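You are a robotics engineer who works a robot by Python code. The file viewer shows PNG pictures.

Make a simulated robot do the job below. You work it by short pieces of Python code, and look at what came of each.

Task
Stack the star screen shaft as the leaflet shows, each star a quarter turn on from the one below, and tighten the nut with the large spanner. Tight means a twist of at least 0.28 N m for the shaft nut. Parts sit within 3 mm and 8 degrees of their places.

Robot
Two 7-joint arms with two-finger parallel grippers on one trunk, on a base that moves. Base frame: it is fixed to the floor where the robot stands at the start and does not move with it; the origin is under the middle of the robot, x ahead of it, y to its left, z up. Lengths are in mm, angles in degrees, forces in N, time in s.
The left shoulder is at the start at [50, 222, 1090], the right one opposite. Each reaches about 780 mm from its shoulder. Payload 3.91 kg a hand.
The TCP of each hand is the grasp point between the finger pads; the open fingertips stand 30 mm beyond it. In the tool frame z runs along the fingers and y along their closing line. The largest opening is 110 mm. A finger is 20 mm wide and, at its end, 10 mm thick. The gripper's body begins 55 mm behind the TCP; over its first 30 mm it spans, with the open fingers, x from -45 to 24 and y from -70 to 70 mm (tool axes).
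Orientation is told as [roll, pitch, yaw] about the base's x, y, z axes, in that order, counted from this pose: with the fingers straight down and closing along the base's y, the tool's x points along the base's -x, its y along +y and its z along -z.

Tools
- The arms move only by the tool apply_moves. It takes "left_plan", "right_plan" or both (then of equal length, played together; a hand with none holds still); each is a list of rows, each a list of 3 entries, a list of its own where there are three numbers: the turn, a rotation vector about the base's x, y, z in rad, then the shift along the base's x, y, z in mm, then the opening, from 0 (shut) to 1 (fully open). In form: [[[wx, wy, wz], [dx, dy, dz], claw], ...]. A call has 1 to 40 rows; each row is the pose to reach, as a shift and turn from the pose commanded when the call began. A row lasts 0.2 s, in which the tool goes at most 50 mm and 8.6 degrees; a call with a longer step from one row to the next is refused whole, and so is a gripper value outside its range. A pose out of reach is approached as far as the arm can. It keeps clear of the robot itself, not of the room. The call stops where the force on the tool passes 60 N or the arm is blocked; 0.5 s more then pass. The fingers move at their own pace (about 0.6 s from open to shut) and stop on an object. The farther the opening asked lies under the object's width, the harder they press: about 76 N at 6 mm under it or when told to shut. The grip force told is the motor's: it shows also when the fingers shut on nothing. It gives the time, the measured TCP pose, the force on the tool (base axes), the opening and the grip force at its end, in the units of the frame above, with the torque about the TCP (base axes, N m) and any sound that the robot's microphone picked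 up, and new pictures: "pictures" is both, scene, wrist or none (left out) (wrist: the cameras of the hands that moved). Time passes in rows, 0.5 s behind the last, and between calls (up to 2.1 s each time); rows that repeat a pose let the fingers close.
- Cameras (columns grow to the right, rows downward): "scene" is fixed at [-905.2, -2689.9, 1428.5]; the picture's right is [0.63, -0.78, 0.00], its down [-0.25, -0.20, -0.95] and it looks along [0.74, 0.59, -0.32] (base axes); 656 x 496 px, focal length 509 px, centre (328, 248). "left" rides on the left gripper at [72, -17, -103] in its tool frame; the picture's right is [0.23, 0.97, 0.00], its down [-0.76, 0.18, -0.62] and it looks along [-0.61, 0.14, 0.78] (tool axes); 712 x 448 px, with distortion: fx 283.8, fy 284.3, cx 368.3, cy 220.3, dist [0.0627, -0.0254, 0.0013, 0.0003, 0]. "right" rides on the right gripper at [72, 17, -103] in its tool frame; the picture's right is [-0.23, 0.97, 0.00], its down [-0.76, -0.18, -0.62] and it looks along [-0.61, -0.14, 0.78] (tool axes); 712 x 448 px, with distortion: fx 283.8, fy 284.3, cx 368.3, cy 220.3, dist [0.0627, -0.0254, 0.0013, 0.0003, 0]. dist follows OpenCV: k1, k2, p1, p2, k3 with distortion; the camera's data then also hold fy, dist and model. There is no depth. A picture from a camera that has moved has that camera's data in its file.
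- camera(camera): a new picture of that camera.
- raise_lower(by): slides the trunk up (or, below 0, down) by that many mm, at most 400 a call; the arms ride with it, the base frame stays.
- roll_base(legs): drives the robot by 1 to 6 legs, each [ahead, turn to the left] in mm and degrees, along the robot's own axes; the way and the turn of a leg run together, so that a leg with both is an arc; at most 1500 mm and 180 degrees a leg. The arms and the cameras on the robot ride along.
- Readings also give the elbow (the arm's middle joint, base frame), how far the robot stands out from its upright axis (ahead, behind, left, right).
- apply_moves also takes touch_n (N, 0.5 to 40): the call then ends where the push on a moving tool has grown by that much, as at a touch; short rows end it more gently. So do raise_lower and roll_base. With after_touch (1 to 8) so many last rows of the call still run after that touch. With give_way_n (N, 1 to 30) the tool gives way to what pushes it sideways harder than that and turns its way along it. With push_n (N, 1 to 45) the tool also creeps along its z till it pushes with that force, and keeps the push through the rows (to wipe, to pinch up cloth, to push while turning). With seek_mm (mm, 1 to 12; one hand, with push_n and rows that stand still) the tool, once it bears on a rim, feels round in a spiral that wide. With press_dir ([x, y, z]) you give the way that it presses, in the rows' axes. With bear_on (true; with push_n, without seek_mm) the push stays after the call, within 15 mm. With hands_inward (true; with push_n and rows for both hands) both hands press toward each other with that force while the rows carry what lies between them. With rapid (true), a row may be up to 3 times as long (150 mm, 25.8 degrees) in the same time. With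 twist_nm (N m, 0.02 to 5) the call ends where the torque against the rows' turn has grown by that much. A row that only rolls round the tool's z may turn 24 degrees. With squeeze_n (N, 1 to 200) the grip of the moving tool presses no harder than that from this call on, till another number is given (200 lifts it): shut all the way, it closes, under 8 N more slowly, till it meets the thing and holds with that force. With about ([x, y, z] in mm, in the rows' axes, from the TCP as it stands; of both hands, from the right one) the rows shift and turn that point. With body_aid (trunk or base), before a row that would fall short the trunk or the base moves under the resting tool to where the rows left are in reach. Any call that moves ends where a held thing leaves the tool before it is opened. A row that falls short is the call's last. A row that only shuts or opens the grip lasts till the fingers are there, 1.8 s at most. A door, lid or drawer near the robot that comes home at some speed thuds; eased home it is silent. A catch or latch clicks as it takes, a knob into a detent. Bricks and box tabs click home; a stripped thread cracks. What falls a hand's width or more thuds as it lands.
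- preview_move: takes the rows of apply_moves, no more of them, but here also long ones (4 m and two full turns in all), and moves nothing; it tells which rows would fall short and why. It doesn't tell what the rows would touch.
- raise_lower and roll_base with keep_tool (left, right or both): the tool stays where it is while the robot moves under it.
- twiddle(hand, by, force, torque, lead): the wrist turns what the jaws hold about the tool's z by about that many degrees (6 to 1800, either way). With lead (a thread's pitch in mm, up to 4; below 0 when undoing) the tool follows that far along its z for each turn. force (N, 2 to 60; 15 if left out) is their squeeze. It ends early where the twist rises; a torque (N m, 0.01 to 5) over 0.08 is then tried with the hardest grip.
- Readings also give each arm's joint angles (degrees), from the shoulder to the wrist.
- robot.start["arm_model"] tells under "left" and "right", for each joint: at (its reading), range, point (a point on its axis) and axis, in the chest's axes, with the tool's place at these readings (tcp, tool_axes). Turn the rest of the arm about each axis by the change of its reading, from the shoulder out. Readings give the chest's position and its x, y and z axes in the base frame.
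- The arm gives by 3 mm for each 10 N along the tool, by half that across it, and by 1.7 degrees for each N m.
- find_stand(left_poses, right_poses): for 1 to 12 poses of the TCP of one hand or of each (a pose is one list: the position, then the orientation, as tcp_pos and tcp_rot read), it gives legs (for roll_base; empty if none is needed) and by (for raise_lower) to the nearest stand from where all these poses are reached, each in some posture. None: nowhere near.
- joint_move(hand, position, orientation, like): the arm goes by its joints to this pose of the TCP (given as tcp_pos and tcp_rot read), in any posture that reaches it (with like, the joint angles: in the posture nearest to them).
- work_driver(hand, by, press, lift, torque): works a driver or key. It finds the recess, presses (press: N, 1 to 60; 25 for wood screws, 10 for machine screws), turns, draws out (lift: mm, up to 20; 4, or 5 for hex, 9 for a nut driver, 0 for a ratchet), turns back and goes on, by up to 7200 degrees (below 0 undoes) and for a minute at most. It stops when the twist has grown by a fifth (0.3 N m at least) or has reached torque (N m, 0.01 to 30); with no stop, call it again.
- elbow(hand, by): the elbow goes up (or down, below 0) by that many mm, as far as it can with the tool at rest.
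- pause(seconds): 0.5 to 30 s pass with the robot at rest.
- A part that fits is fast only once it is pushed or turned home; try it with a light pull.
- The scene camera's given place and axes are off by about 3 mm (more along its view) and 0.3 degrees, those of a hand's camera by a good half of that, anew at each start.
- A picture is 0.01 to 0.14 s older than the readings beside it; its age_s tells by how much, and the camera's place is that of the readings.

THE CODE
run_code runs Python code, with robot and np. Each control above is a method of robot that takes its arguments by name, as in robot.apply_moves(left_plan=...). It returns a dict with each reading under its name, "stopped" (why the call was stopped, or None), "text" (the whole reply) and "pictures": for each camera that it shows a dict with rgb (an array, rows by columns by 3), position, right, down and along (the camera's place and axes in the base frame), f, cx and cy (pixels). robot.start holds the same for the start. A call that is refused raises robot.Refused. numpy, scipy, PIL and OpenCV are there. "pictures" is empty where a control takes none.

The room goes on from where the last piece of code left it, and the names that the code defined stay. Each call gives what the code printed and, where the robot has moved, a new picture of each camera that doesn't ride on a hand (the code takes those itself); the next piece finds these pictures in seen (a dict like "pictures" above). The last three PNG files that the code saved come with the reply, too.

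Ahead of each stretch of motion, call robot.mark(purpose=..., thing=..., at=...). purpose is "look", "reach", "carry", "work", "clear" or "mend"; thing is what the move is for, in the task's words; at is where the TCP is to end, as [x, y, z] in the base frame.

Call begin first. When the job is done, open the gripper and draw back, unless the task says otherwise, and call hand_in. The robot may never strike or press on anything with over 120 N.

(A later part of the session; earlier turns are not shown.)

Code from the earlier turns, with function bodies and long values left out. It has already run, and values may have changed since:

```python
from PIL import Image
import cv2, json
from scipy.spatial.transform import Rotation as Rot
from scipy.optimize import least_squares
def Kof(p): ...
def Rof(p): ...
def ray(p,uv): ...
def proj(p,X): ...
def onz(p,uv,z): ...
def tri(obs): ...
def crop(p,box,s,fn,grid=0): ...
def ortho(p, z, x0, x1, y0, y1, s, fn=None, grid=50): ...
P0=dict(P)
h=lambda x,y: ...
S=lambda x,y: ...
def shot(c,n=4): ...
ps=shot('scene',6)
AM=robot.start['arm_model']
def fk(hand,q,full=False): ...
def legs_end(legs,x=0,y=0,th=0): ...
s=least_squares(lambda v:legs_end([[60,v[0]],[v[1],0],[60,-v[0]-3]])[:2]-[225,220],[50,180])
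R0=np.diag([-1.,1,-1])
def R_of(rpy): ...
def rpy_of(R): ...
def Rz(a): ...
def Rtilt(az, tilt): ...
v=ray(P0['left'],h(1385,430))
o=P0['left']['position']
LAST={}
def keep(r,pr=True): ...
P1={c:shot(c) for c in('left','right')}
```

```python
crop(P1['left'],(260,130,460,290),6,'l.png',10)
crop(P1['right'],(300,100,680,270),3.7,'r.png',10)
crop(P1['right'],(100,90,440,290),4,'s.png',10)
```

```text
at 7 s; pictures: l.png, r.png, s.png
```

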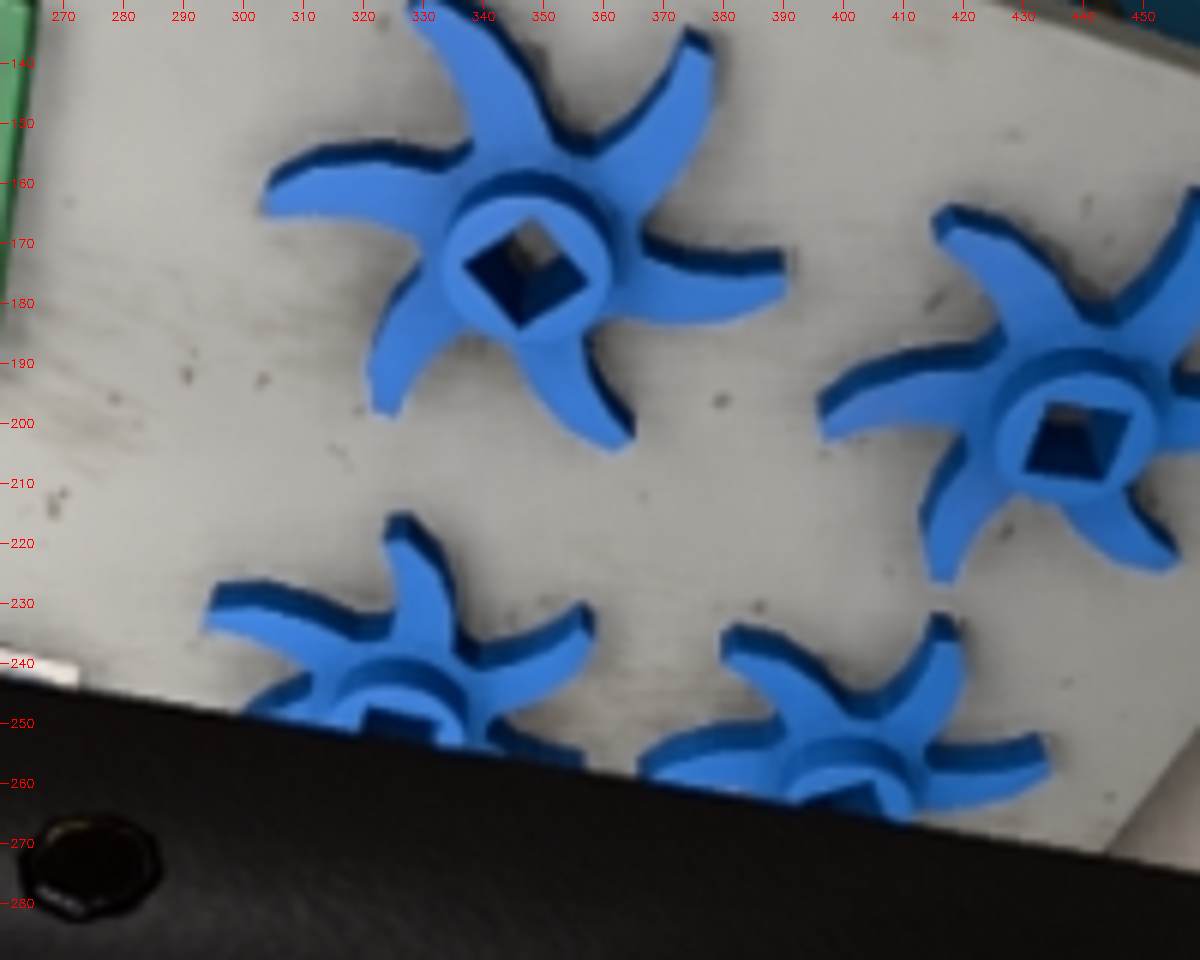

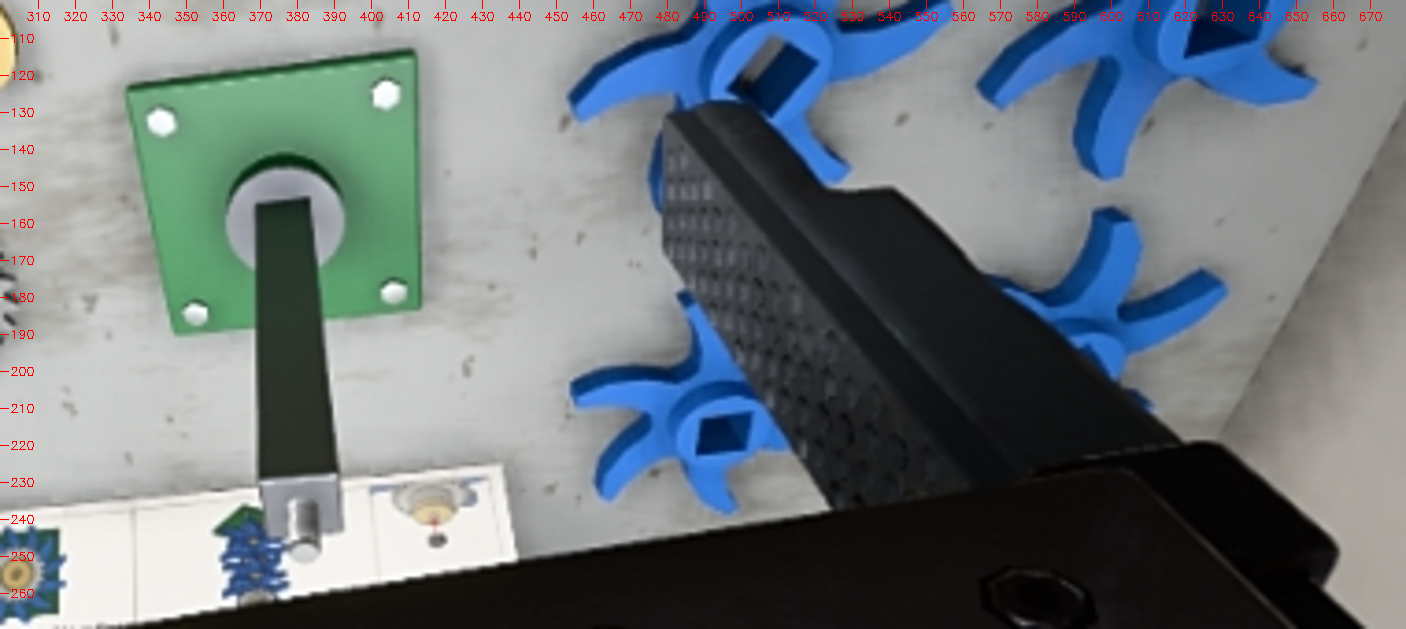

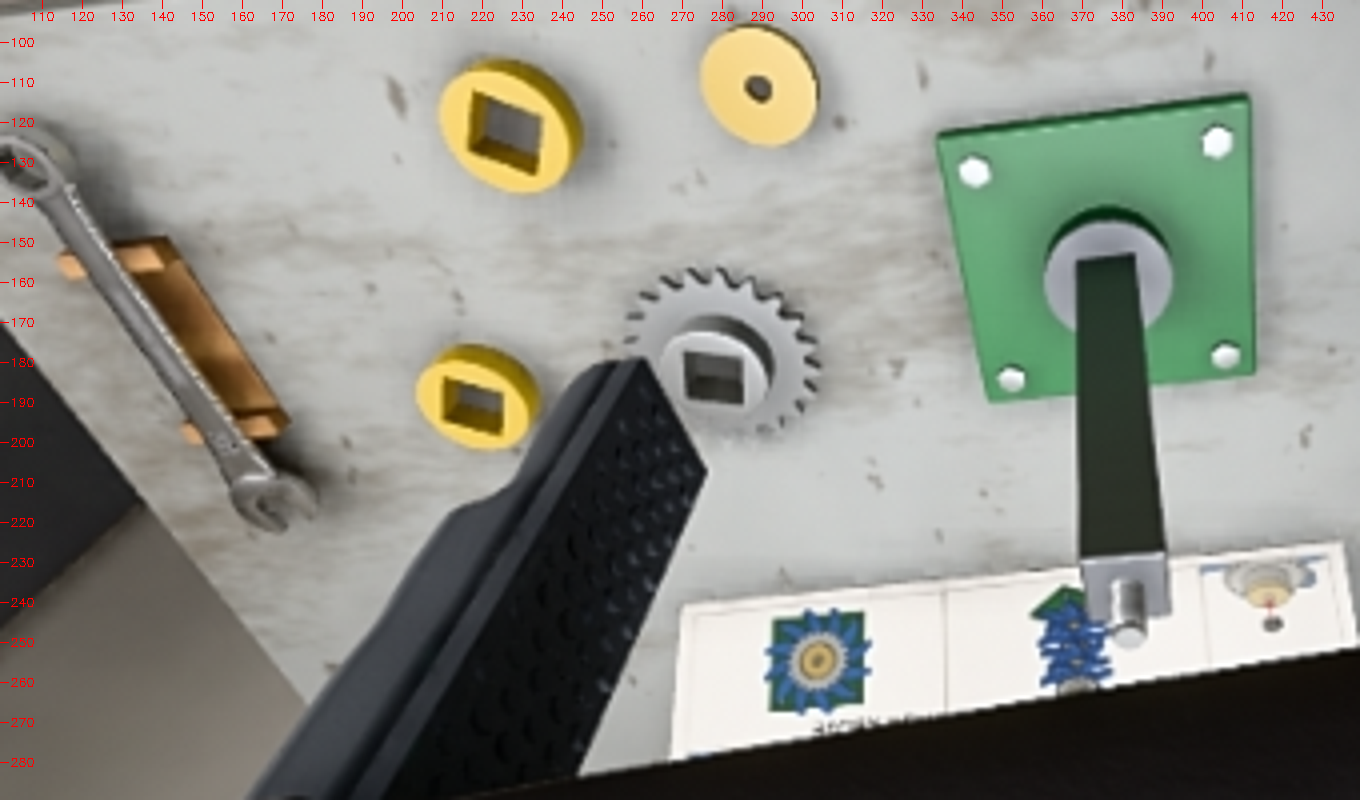

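```python
L1,R1=P1['left'],P1['right']
for a,b in zip([(348.2,165.5),(357.5,176.3),(346,184),(336.2,173.3)],[(510,109.3),(520.7,117),(506,131),(495.5,123)]):
    print('holeA',tri([(L1,a),(R1,b)]))
print('tip',tri([(L1,(303,165)),(R1,(455.5,132.5))]))
print('tip',tri([(L1,(396.5,202.5)),(R1,(571.5,128.5))]))
print('tip',tri([(L1,(293.3,234)),(R1,(454.7,209.3))]))
print('stain',tri([(L1,(379.7,196.3)),(R1,(543.5,131.7))]))
print('stain',tri([(L1,(303.1,192.7)),(R1,(456,164))]))
print('stud top',tri([(R1,(382,248)),(ps,(110.3,139.5))]))
print('shaft top',tri([(R1,(380.8,236.3)),(ps,(110.9,143.7))]))
print('collar',onz(R1,(376.5,159.5),822),tri([(R1,(376.5,159.5)),(P0['right'],h(976,449))]))
for c in [(369.5,229.2),(390.5,227.3),(392,243),(370.8,244.5)]: print(onz(R1,c,1058))
print('bolts',[onz(R1,c,814) for c in [(343,132.3),(403.6,125),(405.8,178.4),(352.3,184.2)]])
```

```text
holeA (array([638.25, 474.84, 837.43]), [array([0.1, 1.6]), array([-0.7, -1.6])])
holeA (array([660.36, 497.04, 830.36]), [array([0.1, 1.2]), array([-0.5, -1.2])])
holeA (array([686.67, 478.04, 821.17]), [array([0. , 0.5]), array([-0.2, -0.5])])
holeA (array([661.37, 454.87, 831.28]), [array([0.1, 0.7]), array([-0.3, -0.7])])
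tip (array([669.49, 388.41, 812.55]), [array([0.1, 1.1]), array([-0.5, -1. ])])
tip (array([709.43, 592.27, 821.15]), [array([0.1, 1.1]), array([-0.6, -1.1])])
tip (array([860.16, 380.12, 807.72]), [array([0. , 0.5]), array([-0.2, -0.5])])
stain (array([718.25, 558.13, 794.58]), [array([0.1, 0.7]), array([-0.4, -0.8])])
stain (array([750.11, 391.25, 790.66]), [array([0.1, 1.1]), array([-0.5, -1. ])])
stud top (array([ 675.78,  233.95, 1085.51]), [array([ 0.2, -1.9]), array([ 0.3, -0.3])])
shaft top (array([ 676.32,  233.25, 1061.38]), [array([ 0.3, -2.3]), array([ 0.4, -0.4])])
collar [686.41 230.34 822.  ] (array([681.82, 231.09, 831.38]), [array([-0.,  0.]), array([ 0., -0.])])
[ 667.34  219.35 1058.  ]
[ 670.61  247.41 1058.  ]
[ 699.25  244.16 1058.  ]
[ 695.19  214.67 1058.  ]
bolts [array([619.88, 179.06, 814.  ]), array([633.1 , 294.62, 814.  ]), array([748.39, 281.53, 814.  ]), array([735.53, 165.6 , 814.  ])]
at 7 s; pictures: none, as the robot has not moved
```

```python
def chest():
    return np.array(LAST['chest position']),Rz(LAST['robot x, y, heading'][2])
def ik(hand,pos,R,q0,ch=None,w=0.02,qref=None):
    c,C=ch or chest(); pl=C.T@(np.array(pos,float)-c); Rl=C.T@R
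    lo,hi=np.array(AM[hand]['range']).T
    qref=np.array(q0 if qref is None else qref,float)
    def f(q):
        T,Rt=fk(hand,q); return np.r_[T-pl,300*Rot.from_matrix(Rt@Rl.T).as_rotvec(),w*(q-qref)]
    s=least_squares(f,np.clip(q0,lo+.1,hi-.1),bounds=(lo,hi))
    e=np.linalg.norm(s.fun[:6]); el=C@fk(hand,s.x,True)[2][3]+c
    return s.x,e,el
def fkw(hand,q,ch=None):
    c,C=ch or chest(); T,R,pts,_=fk(hand,q,True); return C@T+c,C@R,pts@C.T+c
qn=[10,45,0,100,0,0,0]
for hand,pos,az,t in [('left',[640,475,1000],0,55),('left',[650,476,840],0,55),('left',[870,655,840],20,55),('left',[665,245,1110],-45,55),('left',[665,245,860],-45,55),
   ('right',[740,30,1050],10,75),('right',[540,-20,830],0,55),('right',[540,-20,830],45,55),('right',[670,-120,830],0,55),('right',[850,-230,830],-20,55),('right',[665,220,1110],45,55),('right',[665,220,880],45,55)]:
    q,e,el=ik(hand,pos,Rtilt(az,t),qn); print(hand,pos,az,q.round(),round(e,1),el.round())
def pose(hand): return np.array(LAST[hand+'_tcp_pos']),R_of(LAST[hand+'_tcp_rot'])
for hand,pos,az,t in [('left',[640,475,1020],0,55),('right',[740,30,1050],10,75)]:
    q1=ik(hand,pos,Rtilt(az,t),qn)[0]; q0=np.array(LAST[hand+'_joint angles'])
    for s in np.linspace(0,1,9):
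        T,R,pts=fkw(hand,q0+(q1-q0)*s); print(hand,T.round(),R[:,2],pts[3].round(),pts[5].round())
```

```text
left [640, 475, 1000] 0 [-13. 147.   2. 144.  24. -37. -50.] 3.8 [ 349.  603. 1328.]
left [650, 476, 840] 0 [  18.   67.  -46.  134.    5.  -63. -108.] 0.0 [328. 711. 972.]
left [870, 655, 840] 20 [  51.   49.  -52.   72.   25.  -46. -128.] 0.0 [441. 657. 969.]
left [665, 245, 1110] -45 [  80.   34.  -50.  121. -114.   79.   36.] 0.0 [ 528.  593. 1057.]
left [665, 245, 860] -45 [  25.   28.  -41.  122. -149.   63.   12.] 0.0 [399. 567. 850.]
right [740, 30, 1050] 10 [  57.   55.  -50.  129.   22.  -65. -121.] 0.0 [ 428. -240. 1002.]
right [540, -20, 830] 0 [ -5.  70. -46. 144. -20. -65. -97.] 28.8 [ 272. -277.  972.]
right [540, -20, 830] 45 [-11. 101. -36. 137. -57.  -9. -58.] 0.0 [ 292. -297. 1130.]
right [670, -120, 830] 0 [  12.   78.  -39.  124.   11.  -43. -107.] 0.0 [ 298. -292. 1022.]
right [850, -230, 830] -20 [  48.   52.  -53.   74.   25.  -44. -126.] 0.0 [ 421. -229.  969.]
right [665, 220, 1110] 45 [  82.   29.  -53.  119. -116.   79.   38.] 0.0 [ 537. -133. 1063.]
right [665, 220, 880] 45 [  31.   24.  -46.  121. -151.   67.   16.] 0.0 [ 423. -110.  857.]
left [ 453.  471. 1219.] [-0.  0. -1.] [ 262.  656. 1297.] [ 453.  471. 1409.]
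left [ 477.  418. 1189.] [-0.01 -0.23 -0.97] [ 270.  650. 1303.] [ 478.  463. 1374.]
left [ 499.  372. 1167.] [ 0.01 -0.45 -0.89] [ 277.  644. 1309.] [ 497.  458. 1336.]
left [ 527.  338. 1150.] [ 0.09 -0.62 -0.78] [ 285.  637. 1315.] [ 509.  456. 1298.]
left [ 560.  321. 1134.] [ 0.24 -0.71 -0.66] [ 293.  630. 1319.] [ 516.  457. 1259.]
left [ 597.  327. 1113.] [ 0.43 -0.7  -0.57] [ 302.  624. 1324.] [ 516.  459. 1223.]
left [ 630.  356. 1086.] [ 0.62 -0.57 -0.54] [ 310.  617. 1328.] [ 511.  464. 1188.]
left [ 647.  408. 1053.] [ 0.77 -0.32 -0.55] [ 319.  610. 1331.] [ 500.  469. 1157.]
left [ 641.  475. 1020.] [ 0.82 -0.   -0.57] [ 327.  603. 1334.] [ 486.  475. 1129.]
right [ 497.  258. 1245.] [ 0.  0. -1.] [ 480.    3. 1300.] [ 497.  257. 1435.]
right [ 488.  295. 1238.] [-0.27  0.41 -0.87] [ 510.  -32. 1262.] [ 539.  218. 1404.]
right [ 488.  316. 1264.] [-0.44  0.72 -0.53] [ 530.  -67. 1219.] [ 572.  178. 1365.]
right [ 516.  312. 1303.] [-0.42  0.9  -0.09] [ 539. -101. 1172.] [ 596.  140. 1320.]
right [ 575.  283. 1327.] [-0.18  0.94  0.29] [ 535. -133. 1125.] [ 609.  104. 1272.]
right [ 650.  234. 1314.] [0.21 0.86 0.47] [ 521. -163. 1082.] [ 611.   72. 1224.]
right [ 718.  172. 1256.] [0.61 0.68 0.41] [ 496. -192. 1046.] [ 603.   42. 1177.]
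right [ 753.  102. 1161.] [0.89 0.44 0.13] [ 464. -217. 1019.] [ 585.   18. 1135.]
right [ 740.   30. 1050.] [ 0.95  0.17 -0.26] [ 428. -240. 1002.] [ 559.   -2. 1099.]
at 7 s; pictures: none, as the robot has not moved
```

```python
TA=-6.2; U=Rz(TA)[:,0]; V=Rz(TA)[:,1]
bl=onz(R1,(435.5,225),802); br=onz(R1,(269.7,240.3),802); print(bl,br)
def onplane(p,uv,X0,n):
    v=ray(p,uv);o=p['position'];return o+v*((X0-o)@n)/(v@n)
tl=onplane(ps,(155.8,136.0),bl,V); tr=onplane(ps,(189.8,141),br,V); print(tl,tr)
def simview(hand,pos,R):
    p=dict(P1[hand]); T,Rt=PT1[hand]
    D=R@Rt.T; p['position']=np.array(pos)+D@(p['position']-T)
    for k in('right','down','along'): p[k]=D@p[k]
    return p
PT1={k:pose(k) for k in('left','right')}
qn=[50,45,-50,110,-100,50,0]
ims=[]
for pos,az,t in [([740,40,1050],25,72),([740,60,1030],25,62),([770,70,1030],20,62),([720,50,1000],25,72)]:
    p=simview('right',pos,Rtilt(az,t)); a=p['rgb'].copy()
    for s in np.linspace(0,1,6):
        cv2.polylines(a,[proj(p,np.linspace(bl+(br-bl)*s,tl+(tr-tl)*s,10)).astype(np.int32)],False,(255,0,0))
    for s in [0,.3,.6,.9,1]:
        cv2.polylines(a,[proj(p,np.linspace(bl+(tl-bl)*s,br+(tr-br)*s,10)).astype(np.int32)],False,(255,0,0))
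    ims.append(a); print(ik('right',pos,Rtilt(az,t),qn))
Image.fromarray(np.vstack([np.hstack(ims[:2]),np.hstack(ims[2:])])).save('s.png')
for hand,c,az in [('left',[661,476,1000],-25),('left',[661,476,826],-25),('left',[661,476,826],-40),('left',[690,682,826],10),('left',[880,465,826],-5),('left',[886,655,826],-15),('left',[680,231,1100],-80),('left',[680,231,850],-80),('left',[680,231,950],-98),('left',[680,231,950],-56),
  ('right',[550,-27,815],80),('right',[680,-125,815],35),('right',[862,-235,815],-5),('right',[680,231,1100],70),('right',[680,231,870],70)]:
    R=Rtilt(az,55); q,e,el=ik(hand,np.array(c)-18*R[:,2],R,qn); print(hand,c,az,q.round(),round(e,1),el.round())
```

```text
[904.5  333.32 802.  ] [856.13 -89.83 802.  ]
[1035.59  319.08 1068.77] [ 989.2  -104.28 1071.24]
(array([  44.86,   51.18,  -30.79,  124.29, -137.01,   56.96,   30.65]), np.float64(0.010474713318090153), array([ 417.45, -228.82,  963.32]))
(array([  54.26,   49.02,  -40.19,  121.8 , -133.21,   66.11,   32.99]), np.float64(0.009419667867333135), array([ 443.38, -219.75,  981.81]))
(array([  57.14,   42.26,  -42.79,  116.  , -140.31,   69.66,   35.91]), np.float64(0.009969385854855685), array([ 468.97, -193.81,  976.97]))
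(array([  30.78,   47.7 ,  -26.1 ,  128.8 , -145.96,   55.21,   29.63]), np.float64(0.012388436955164405), array([ 389.39, -217.36,  920.61]))
left [661, 476, 1000] -25 [  13.   62.    7.  136. -113.   71.   18.] 0.0 [324. 707. 961.]
left [661, 476, 826] -25 [ -13.   53.   -1.  128. -135.   45.    7.] 0.0 [252. 679. 909.]
left [661, 476, 826] -40 [  33.   84.  -60.  120. -103.   14.   -6.] 0.0 [ 309.  736. 1054.]
left [690, 682, 826] 10 [ -12.   39.   22.  113. -146.   55.   10.] 0.0 [246. 634. 862.]
left [880, 465, 826] -5 [  43.   36.  -43.   84. -155.   49.   33.] 0.0 [452. 607. 917.]
left [886, 655, 826] -15 [ 49.  50. -40.  56. -93.  37. -33.] 0.0 [436. 659. 967.]
left [680, 231, 1100] -80 [ 76.  33. -45. 101. -81.  75. -14.] 0.0 [ 527.  590. 1041.]
left [680, 231, 850] -80 [ 46.  38. -55. 102. -92.  53. -36.] 0.0 [459. 610. 927.]
left [680, 231, 950] -98 [ 58.  31. -47.  93. -77.  77. -48.] 0.0 [505. 579. 961.]
left [680, 231, 950] -56 [  54.   39.  -53.  122. -121.   60.   15.] 0.0 [477. 616. 959.]
right [550, -27, 815] 80 [ 31.  88. -62. 114. -38.  44. -95.] 0.0 [ 289. -299. 1071.]
right [680, -125, 815] 35 [-12.  56.   8. 107. -93.  46. -37.] 0.0 [ 253. -251.  926.]
right [862, -235, 815] -5 [  41.   53.  -41.   71. -134.   34.   20.] 0.0 [ 405. -233.  956.]
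right [680, 231, 1100] 70 [ 79.  31. -49. 107. -92.  71.   1.] 0.0 [ 529. -144. 1050.]
right [680, 231, 870] 70 [  50.   36.  -59.  109. -109.   49.  -13.] 0.0 [ 466. -166.  934.]
at 7 s; pictures: s.png
```

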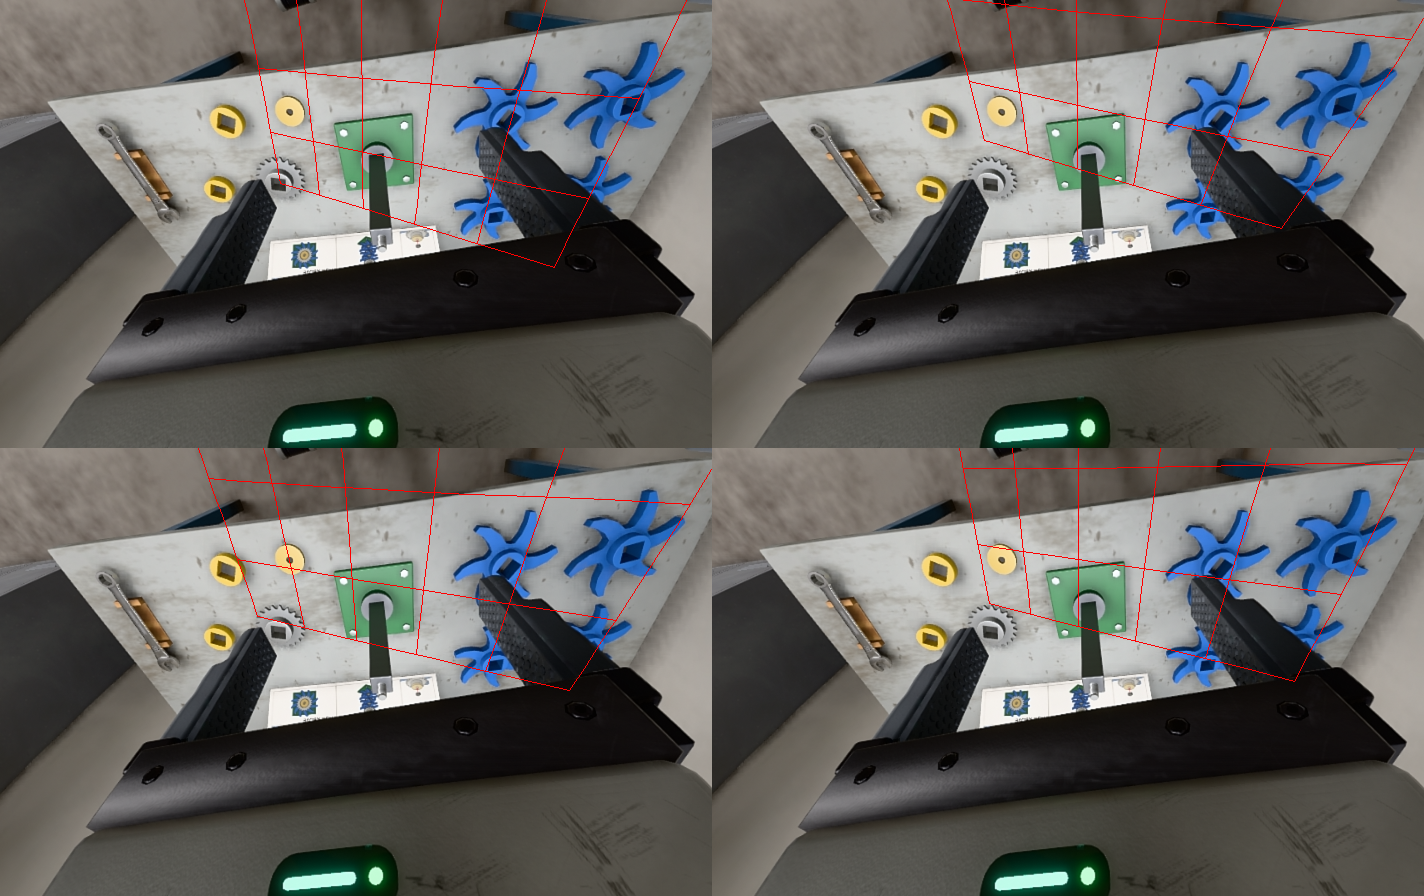

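```python
from scipy.spatial.transform import Slerp
CMD={k:[*pose(k),1.0] for k in('left','right')}
def torows(hand,poses):
    p0,Rc,_=CMD[hand]
    return [[[float(x) for x in Rot.from_matrix(R@Rc.T).as_rotvec()],[float(x) for x in np.array(p)-p0],float(g)] for p,R,g in poses]
def ease(n,k=0.6):
    s=np.arange(1,n+1)/n; return (1-k)*s+k*(3*s*s-2*s**3)
def maxstep(hand,poses):
    ps_=[CMD[hand]]+list(poses)
    return max(np.linalg.norm(np.array(a[0])-b[0]) for a,b in zip(ps_,ps_[1:])),max(np.degrees(Rot.from_matrix(a[1]@b[1].T).magnitude()) for a,b in zip(ps_,ps_[1:]))
def prev(**pl):
    r=robot.preview_move(**{k+'_plan':torows(k,v) for k,v in pl.items()}); print('preview:',r['text'],[np.round(maxstep(k,v),1) for k,v in pl.items()]); return r
def follow(hand,poses,every=3):
    q=np.array(LAST[hand+'_joint angles'])
    for i,(p,R,g) in enumerate(poses):
        q,e,el=ik(hand,p,R,q)
        if i%every==every-1 or i==len(poses)-1: print(hand,i+1,np.round(p),q.round(),round(e,1),el.round())
n=32
PL={}
for hand,pos,az,t in [('left',[640,485,1000],-28,55),('right',[740,15,1040],20,83)]:
    q1=ik(hand,pos,Rtilt(az,t),qn)[0]; q0=np.array(LAST[hand+'_joint angles']); print(q1.round())
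    for s in np.linspace(0,1,9):
        T,R,pts=fkw(hand,q0+(q1-q0)*s); print(hand,T.round(),R[:,2],R[:,0],pts[3].round(),pts[5].round())
    PL[hand]=[(*fkw(hand,q0+(q1-q0)*s)[:2],1) for s in ease(n)]
prev(**PL)
```

```text
[   8.   57.   13.  136. -112.   74.   11.]
left [ 453.  471. 1219.] [-0.  0. -1.] [-1.    0.01  0.  ] [ 262.  656. 1297.] [ 453.  471. 1409.]
left [ 484.  504. 1190.] [ 0.1  -0.06 -0.99] [-0.93 -0.35 -0.07] [ 268.  687. 1259.] [ 465.  515. 1379.]
left [ 514.  529. 1157.] [ 0.2  -0.11 -0.97] [-0.75 -0.66 -0.08] [ 274.  712. 1216.] [ 477.  549. 1342.]
left [ 541.  545. 1122.] [ 0.29 -0.15 -0.94] [-0.49 -0.87 -0.01] [ 281.  729. 1170.] [ 486.  574. 1301.]
left [ 566.  551. 1087.] [ 0.38 -0.2  -0.9 ] [-0.21 -0.97  0.13] [ 288.  738. 1122.] [ 494.  589. 1259.]
left [ 589.  548. 1055.] [ 0.47 -0.24 -0.85] [ 0.06 -0.95  0.31] [ 296.  739. 1073.] [ 500.  594. 1216.]
left [ 610.  534. 1028.] [ 0.56 -0.29 -0.78] [ 0.28 -0.81  0.51] [ 303.  732. 1024.] [ 504.  590. 1175.]
left [ 627.  513. 1009.] [ 0.64 -0.34 -0.69] [ 0.43 -0.58  0.69] [310. 716. 977.] [ 504.  577. 1139.]
left [ 640.  485. 1000.] [ 0.72 -0.38 -0.57] [ 0.51 -0.27  0.82] [317. 693. 934.] [ 503.  558. 1109.]
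[  25.   41.  -14.  127. -150.   51.   23.]
right [ 497.  258. 1245.] [ 0.  0. -1.] [-1.    0.01 -0.  ] [ 480.    3. 1300.] [ 497.  257. 1435.]
right [ 546.  263. 1214.] [ 0.02  0.22 -0.97] [-0.97  0.26  0.04] [ 522.  -23. 1247.] [ 543.  221. 1399.]
right [ 594.  264. 1187.] [ 0.07  0.44 -0.89] [-0.85  0.49  0.18] [ 548.  -50. 1184.] [ 581.  180. 1356.]
right [ 642.  253. 1161.] [ 0.17  0.62 -0.77] [-0.64  0.66  0.39] [ 557.  -76. 1117.] [ 610.  136. 1307.]
right [ 687.  228. 1135.] [ 0.32  0.72 -0.62] [-0.38  0.7   0.61] [ 549. -101. 1052.] [ 627.   92. 1252.]
right [ 726.  186. 1107.] [ 0.51  0.72 -0.47] [-0.11  0.6   0.79] [ 523. -126.  992.] [ 629.   49. 1197.]
right [ 750.  130. 1078.] [ 0.69  0.63 -0.35] [0.07 0.41 0.91] [ 484. -150.  944.] [ 618.   10. 1144.]
right [ 754.   70. 1054.] [ 0.84  0.49 -0.23] [0.15 0.21 0.97] [ 436. -172.  909.] [ 595.  -24. 1099.]
right [ 740.   15. 1040.] [ 0.93  0.34 -0.12] [0.11 0.04 0.99] [ 382. -194.  890.] [ 563.  -50. 1063.]
preview: every row is in reach [array([14.6,  6.5]), array([20.8,  7.8])]
at 7 s; pictures: scene
```

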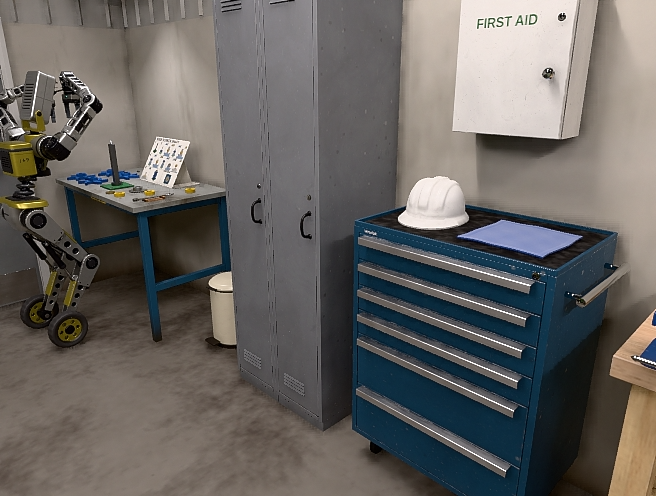

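```python
crop(P1['left'],(0,0,712,448),2,'l.png',50)
crop(P1['right'],(0,0,712,448),2,'r.png',50)
p0=CMD['right'][0]; p1=np.array([740,15,1040.])
new=[]
for s,(p,R,g) in zip(ease(n),PL['right']):
    pp=p0+(p1-p0)*np.array([1-(1-s)**1.4,s,s**1.4]); new.append((pp,R,g))
PL['right']=new
follow('right',new); prev(**PL)
```

```text
right 3 [ 515.  246. 1243.] [132.   7. -72.  78. -49. 111. -87.] 0.0 [ 486.  -23. 1293.]
right 6 [ 541.  227. 1235.] [129.  15. -73.  83. -51. 104. -81.] 0.0 [ 493.  -64. 1276.]
right 9 [ 571.  203. 1221.] [124.  26. -73.  90. -53.  94. -72.] 0.0 [ 495. -115. 1249.]
right 12 [ 605.  176. 1201.] [119.  37. -74.  98. -56.  81. -61.] 0.0 [ 484. -167. 1214.]
right 15 [ 638.  147. 1177.] [113.  48. -76. 106. -61.  66. -47.] 0.0 [ 462. -213. 1178.]
right 18 [ 668.  117. 1150.] [109.  58. -80. 114. -70.  51. -30.] 0.0 [ 432. -245. 1149.]
right 21 [ 695.   88. 1122.] [105.  65. -85. 120. -89.  37.  -5.] 0.0 [ 408. -264. 1129.]
right 24 [ 716.   62. 1094.] [  96.   68.  -84.  124. -118.   32.   28.] 0.0 [ 395. -272. 1106.]
right 27 [ 730.   40. 1069.] [  84.   69.  -79.  126. -146.   33.   54.] 0.0 [ 390. -275. 1080.]
right 30 [ 738.   23. 1049.] [  74.   70.  -74.  127. -164.   36.   70.] 0.0 [ 386. -275. 1060.]
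right 32 [ 740.   15. 1040.] [  49.   65.  -49.  127. -164.   39.   61.] 0.0 [ 381. -267. 1008.]
preview: every row is in reach [array([14.6,  6.5]), array([16.9,  7.8])]
at 7 s; pictures: scene, l.png, r.png
```

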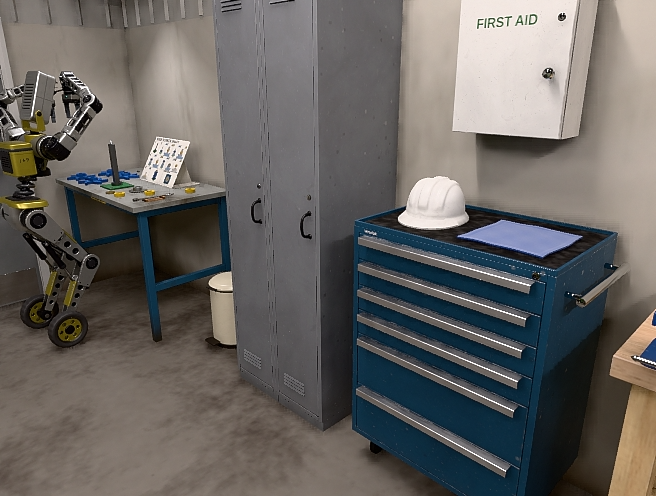

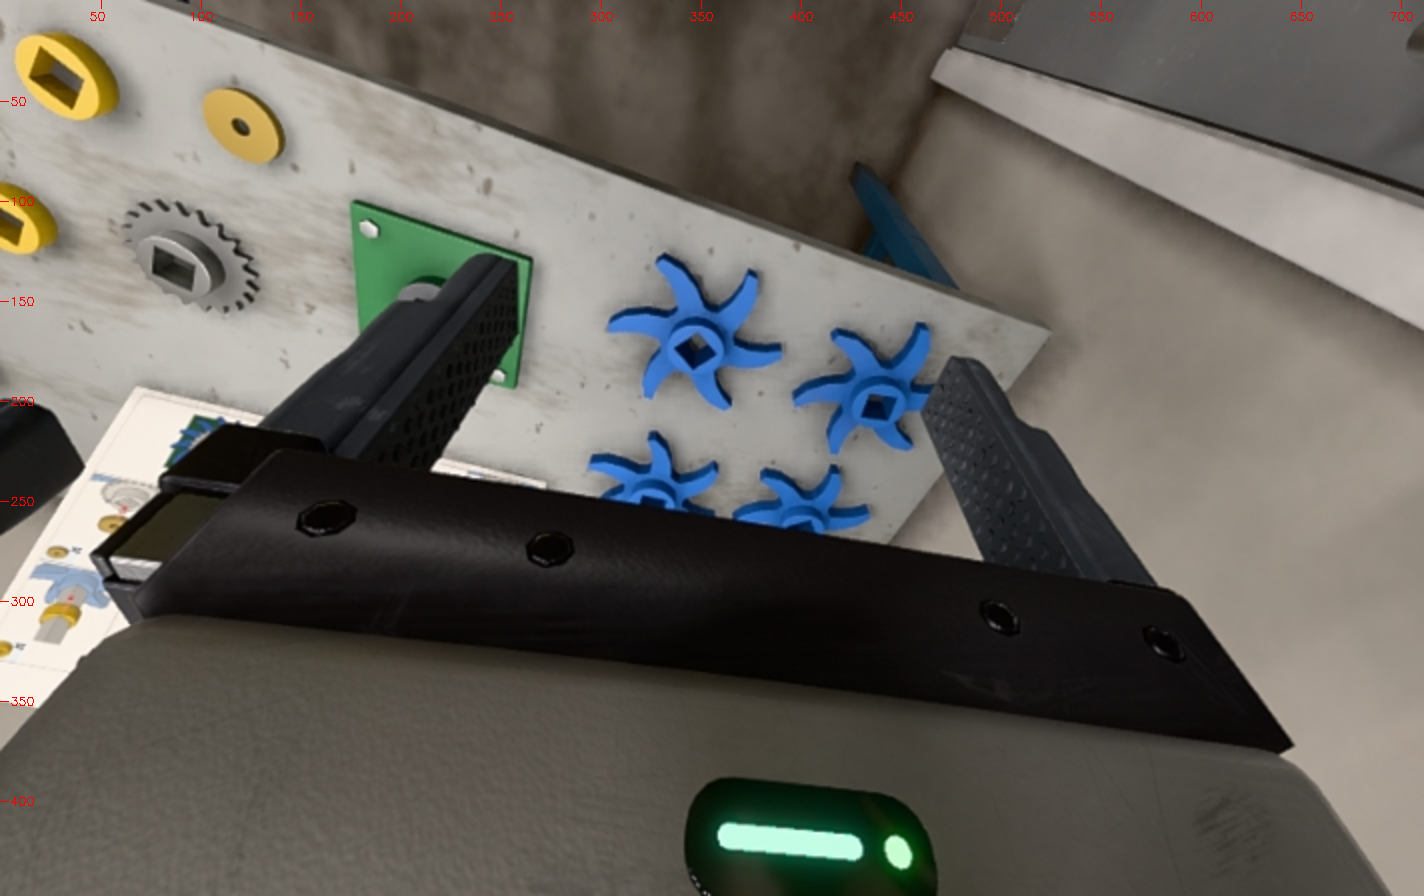

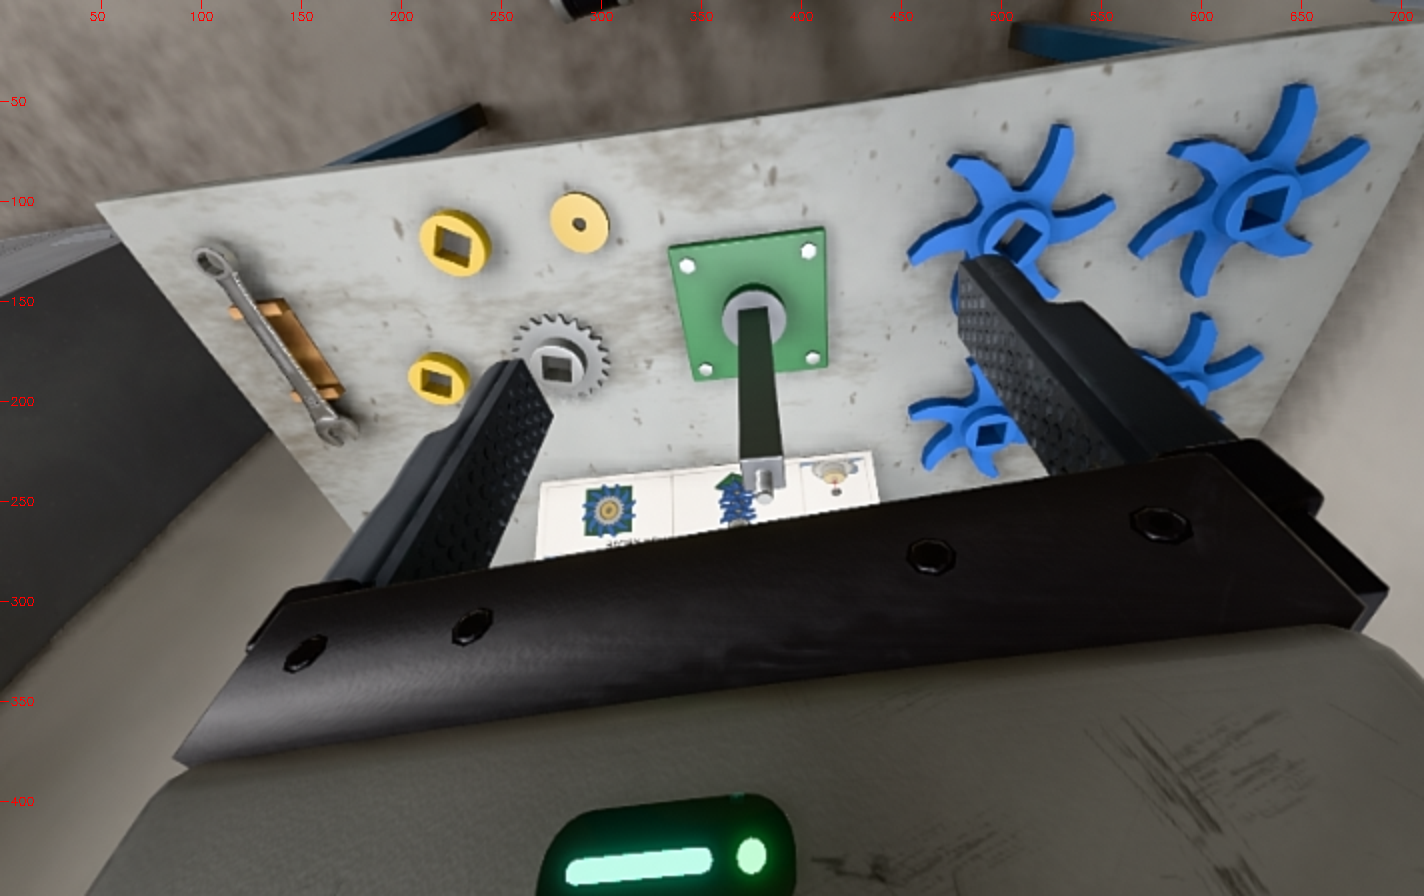

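```python
hd=tri([(P0['left'],(692,214)),(L1,(704,19))]); print('handle',hd)
def brief(r):
    s=[]
    for k,v in r.items():
        if k in('text','pictures','stands out','chest axes','trunk travel left (down, up)','robot x, y, heading'): continue
        if k.startswith(('left_','right_')) and k.split('_')[0] not in MOVED: continue
        s.append(f'{k}: {v}')
    print(' | '.join(s))
def run(left=None,right=None,**kw):
    global MOVED
    pl={k:v for k,v in(('left',left),('right',right)) if v is not None}; MOVED=list(pl)
    r=robot.apply_moves(**{k+'_plan':torows(k,v) for k,v in pl.items()},**kw); keep(r,False); brief(r)
    for k,v in pl.items():
        if r['stopped'] or any(x in kw for x in('push_n','give_way_n')) or 'short' in r['text']: CMD[k]=[*pose(k),v[-1][2]]
        else: CMD[k]=[np.array(v[-1][0],float),v[-1][1],v[-1][2]]
        p,R=pose(k); print('  err',k,p-v[-1][0],np.degrees(Rot.from_matrix(R@v[-1][1].T).as_rotvec()))
    return r
q0=np.array(LAST['right_joint angles']); p1=np.array([745,0,1035.]); q1=ik('right',p1,Rtilt(27,83),qn)[0]
PL['right']=[(p0+(p1-p0)*np.array([1-(1-s)**1.4,s,s**1.4]),fkw('right',q0+(q1-q0)*s)[1],1) for s in ease(n)]
r=prev(**PL)
if hd[0][1]>850 and 'every row' in r['text']:
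    robot.mark(purpose='look',thing='leaflet',at=[745,0,1035])
    run(**PL)
    P2={c:shot(c,6) for c in('left','right')}; PT2={k:pose(k) for k in('left','right')}
    crop(P2['left'],(0,0,712,448),2,'l.png',50); crop(P2['right'],(0,0,712,448),2,'r.png',50)
```

```text
handle (array([323.2 , 819.78, 933.99]), [array([-0.9, -0. ]), array([ 1.3, -0.4])])
preview: every row is in reach [array([14.6,  6.5]), array([17.5,  7.7])]
at 7 s; pictures: scene
```

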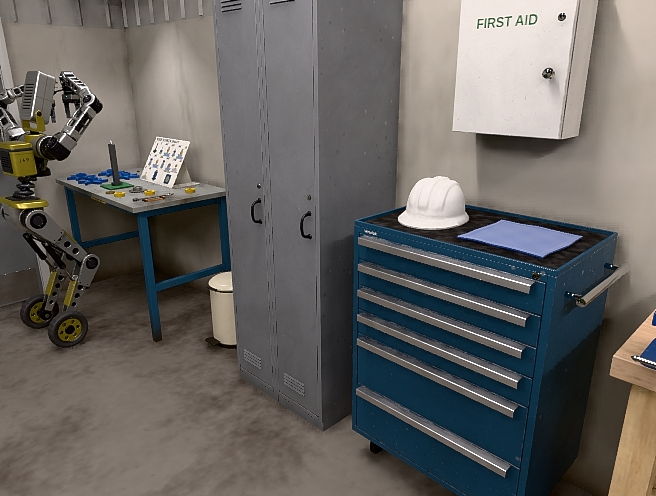

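```python
robot.mark(purpose='look',thing='leaflet',at=[745,0,1035])
r=run(**PL)
P2={c:shot(c,6) for c in('left','right')}; PT2={k:pose(k) for k in('left','right')}
crop(P2['left'],(0,0,712,448),2,'l.png',50); crop(P2['right'],(0,0,712,448),2,'r.png',50)
def leaf(p,fn,s0=0,s1=1,t0=0,t1=1,W=1400):
    H=int(W*(t1-t0)*298/((s1-s0)*425))
    ss,tt=np.meshgrid(np.linspace(s0,s1,W),np.linspace(t1,t0,H))
    X=bl+(br-bl)*ss[...,None]+(tl-bl)*tt[...,None]
    uv=proj(p,X).astype(np.float32); a=cv2.remap(p['rgb'],uv[...,0],uv[...,1],cv2.INTER_LANCZOS4); Image.fromarray(a).save(fn)
leaf(P2['right'],'s.png',-.02,1.02,-.02,1.04)
```

```text
stopped: None | time: 13.7 | left_tcp_pos: [639.3, 485.6, 999.1] | left_tcp_rot: [-0.2, 55.0, 151.5] | left_force: [-0.1, 0.9, -0.1] | left_torque: [-0.02, 0.01, -0.01] | left_gripper_width: 109.9 | left_grasp_force: 0.0 | left_joint angles: [27.6, 97.6, -26.0, 135.6, -104.9, 34.0, 25.6] | left_elbow: [276.1, 738.2, 1126.1] | right_tcp_pos: [744.3, -1.5, 1034.3] | right_tcp_rot: [-0.8, 82.8, -153.8] | right_force: [-0.2, -1.3, 0.2] | right_torque: [0.01, 0.02, -0.02] | right_gripper_width: 110.0 | right_grasp_force: 0.0 | right_joint angles: [67.2, 74.0, -70.9, 122.1, -164.4, 21.2, 68.9] | right_elbow: [367.1, -282.9, 1057.8] | left joints allow a turn about the tool's z of: [270.0, -140.0] | right joints allow a turn about the tool's z of: [210.0, -240.0] | chest position: [221.6, 220.0, 1090.0]
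  err left [-0.71  0.61 -0.9 ] [ 0.1  -0.06 -0.34]
  err right [-0.7 -1.5 -0.7] [-0.    0.22 -0.01]
at 14 s; pictures: scene, l.png, r.png, s.png
```

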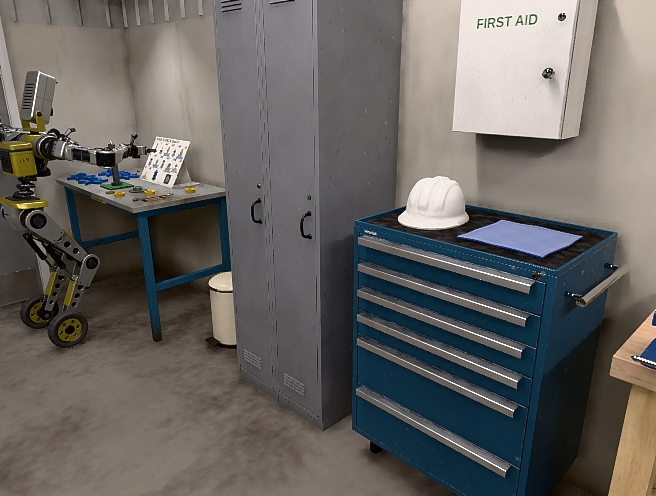

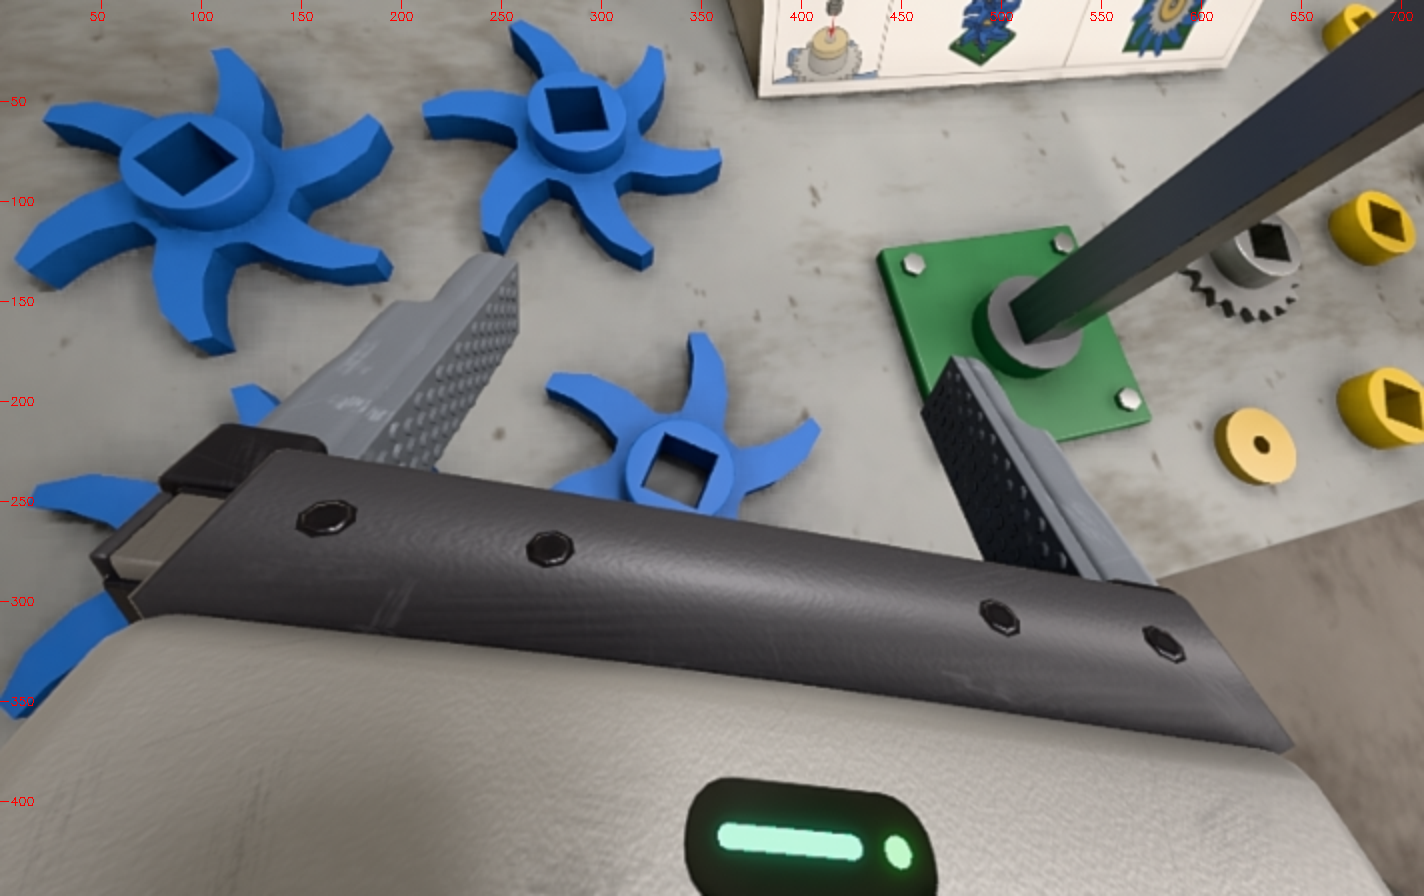

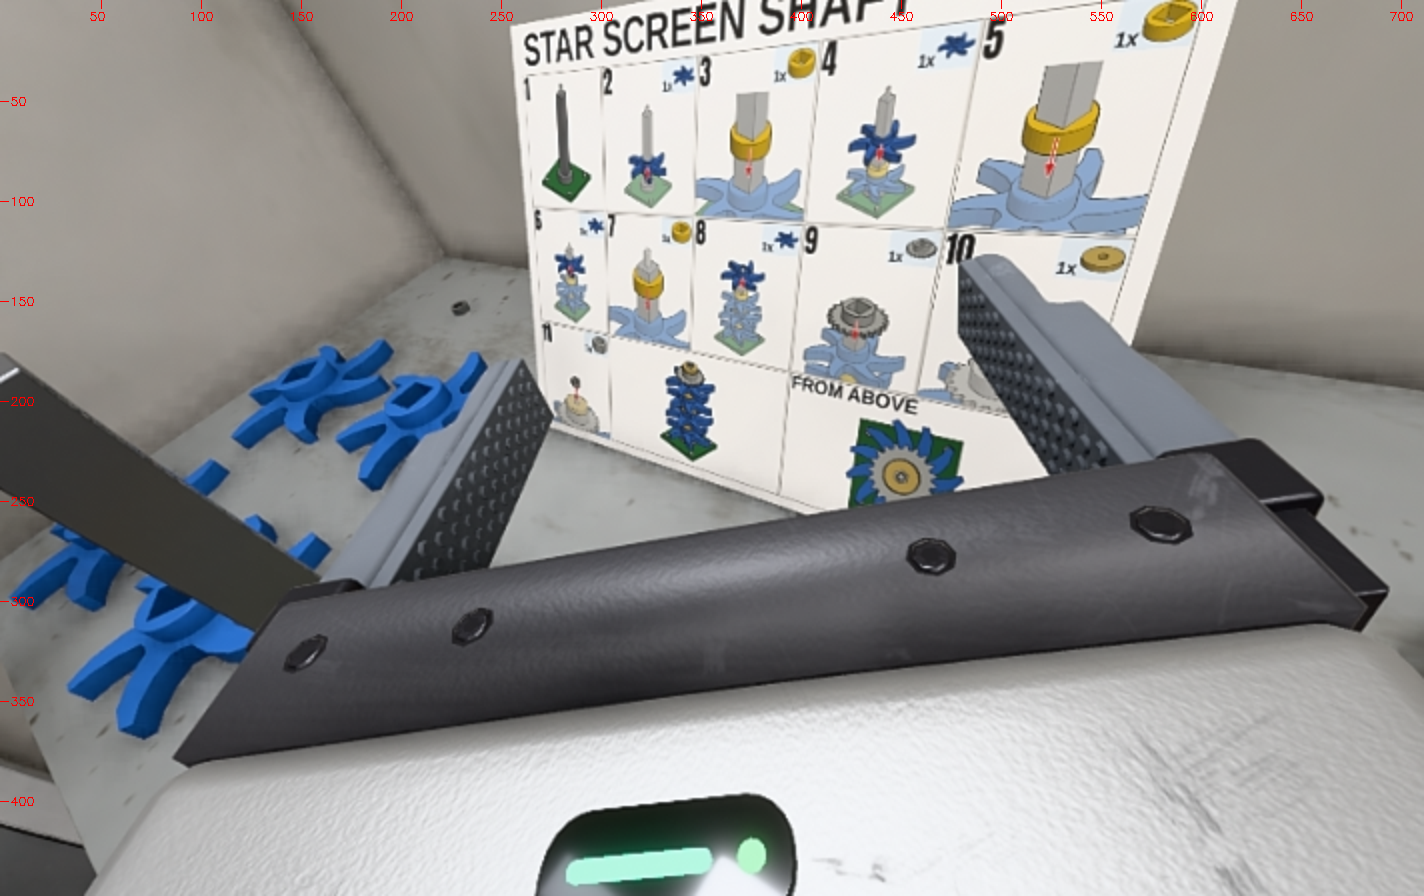

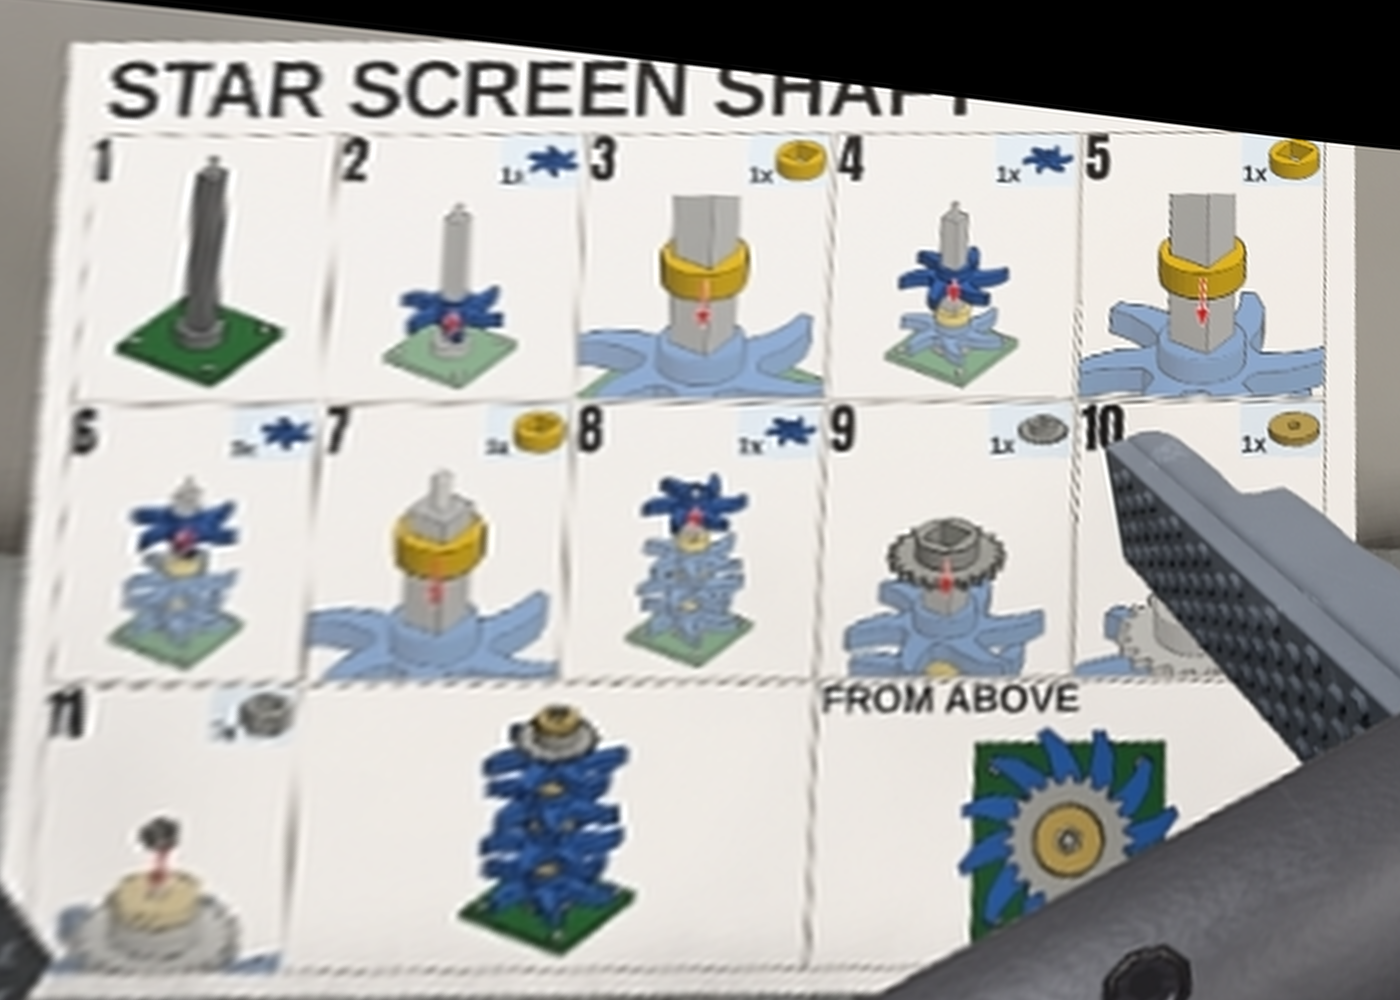

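```python
R2,L2=P2['right'],P2['left']
leaf(R2,'s.png',.64,.88,.02,.32,1000)
leaf(R2,'r.png',.38,.98,.3,.8,1400)
ortho(L2,815,560,1000,130,790,2.1,'l.png');
```

```text
at 14 s; pictures: s.png, r.png, l.png
```

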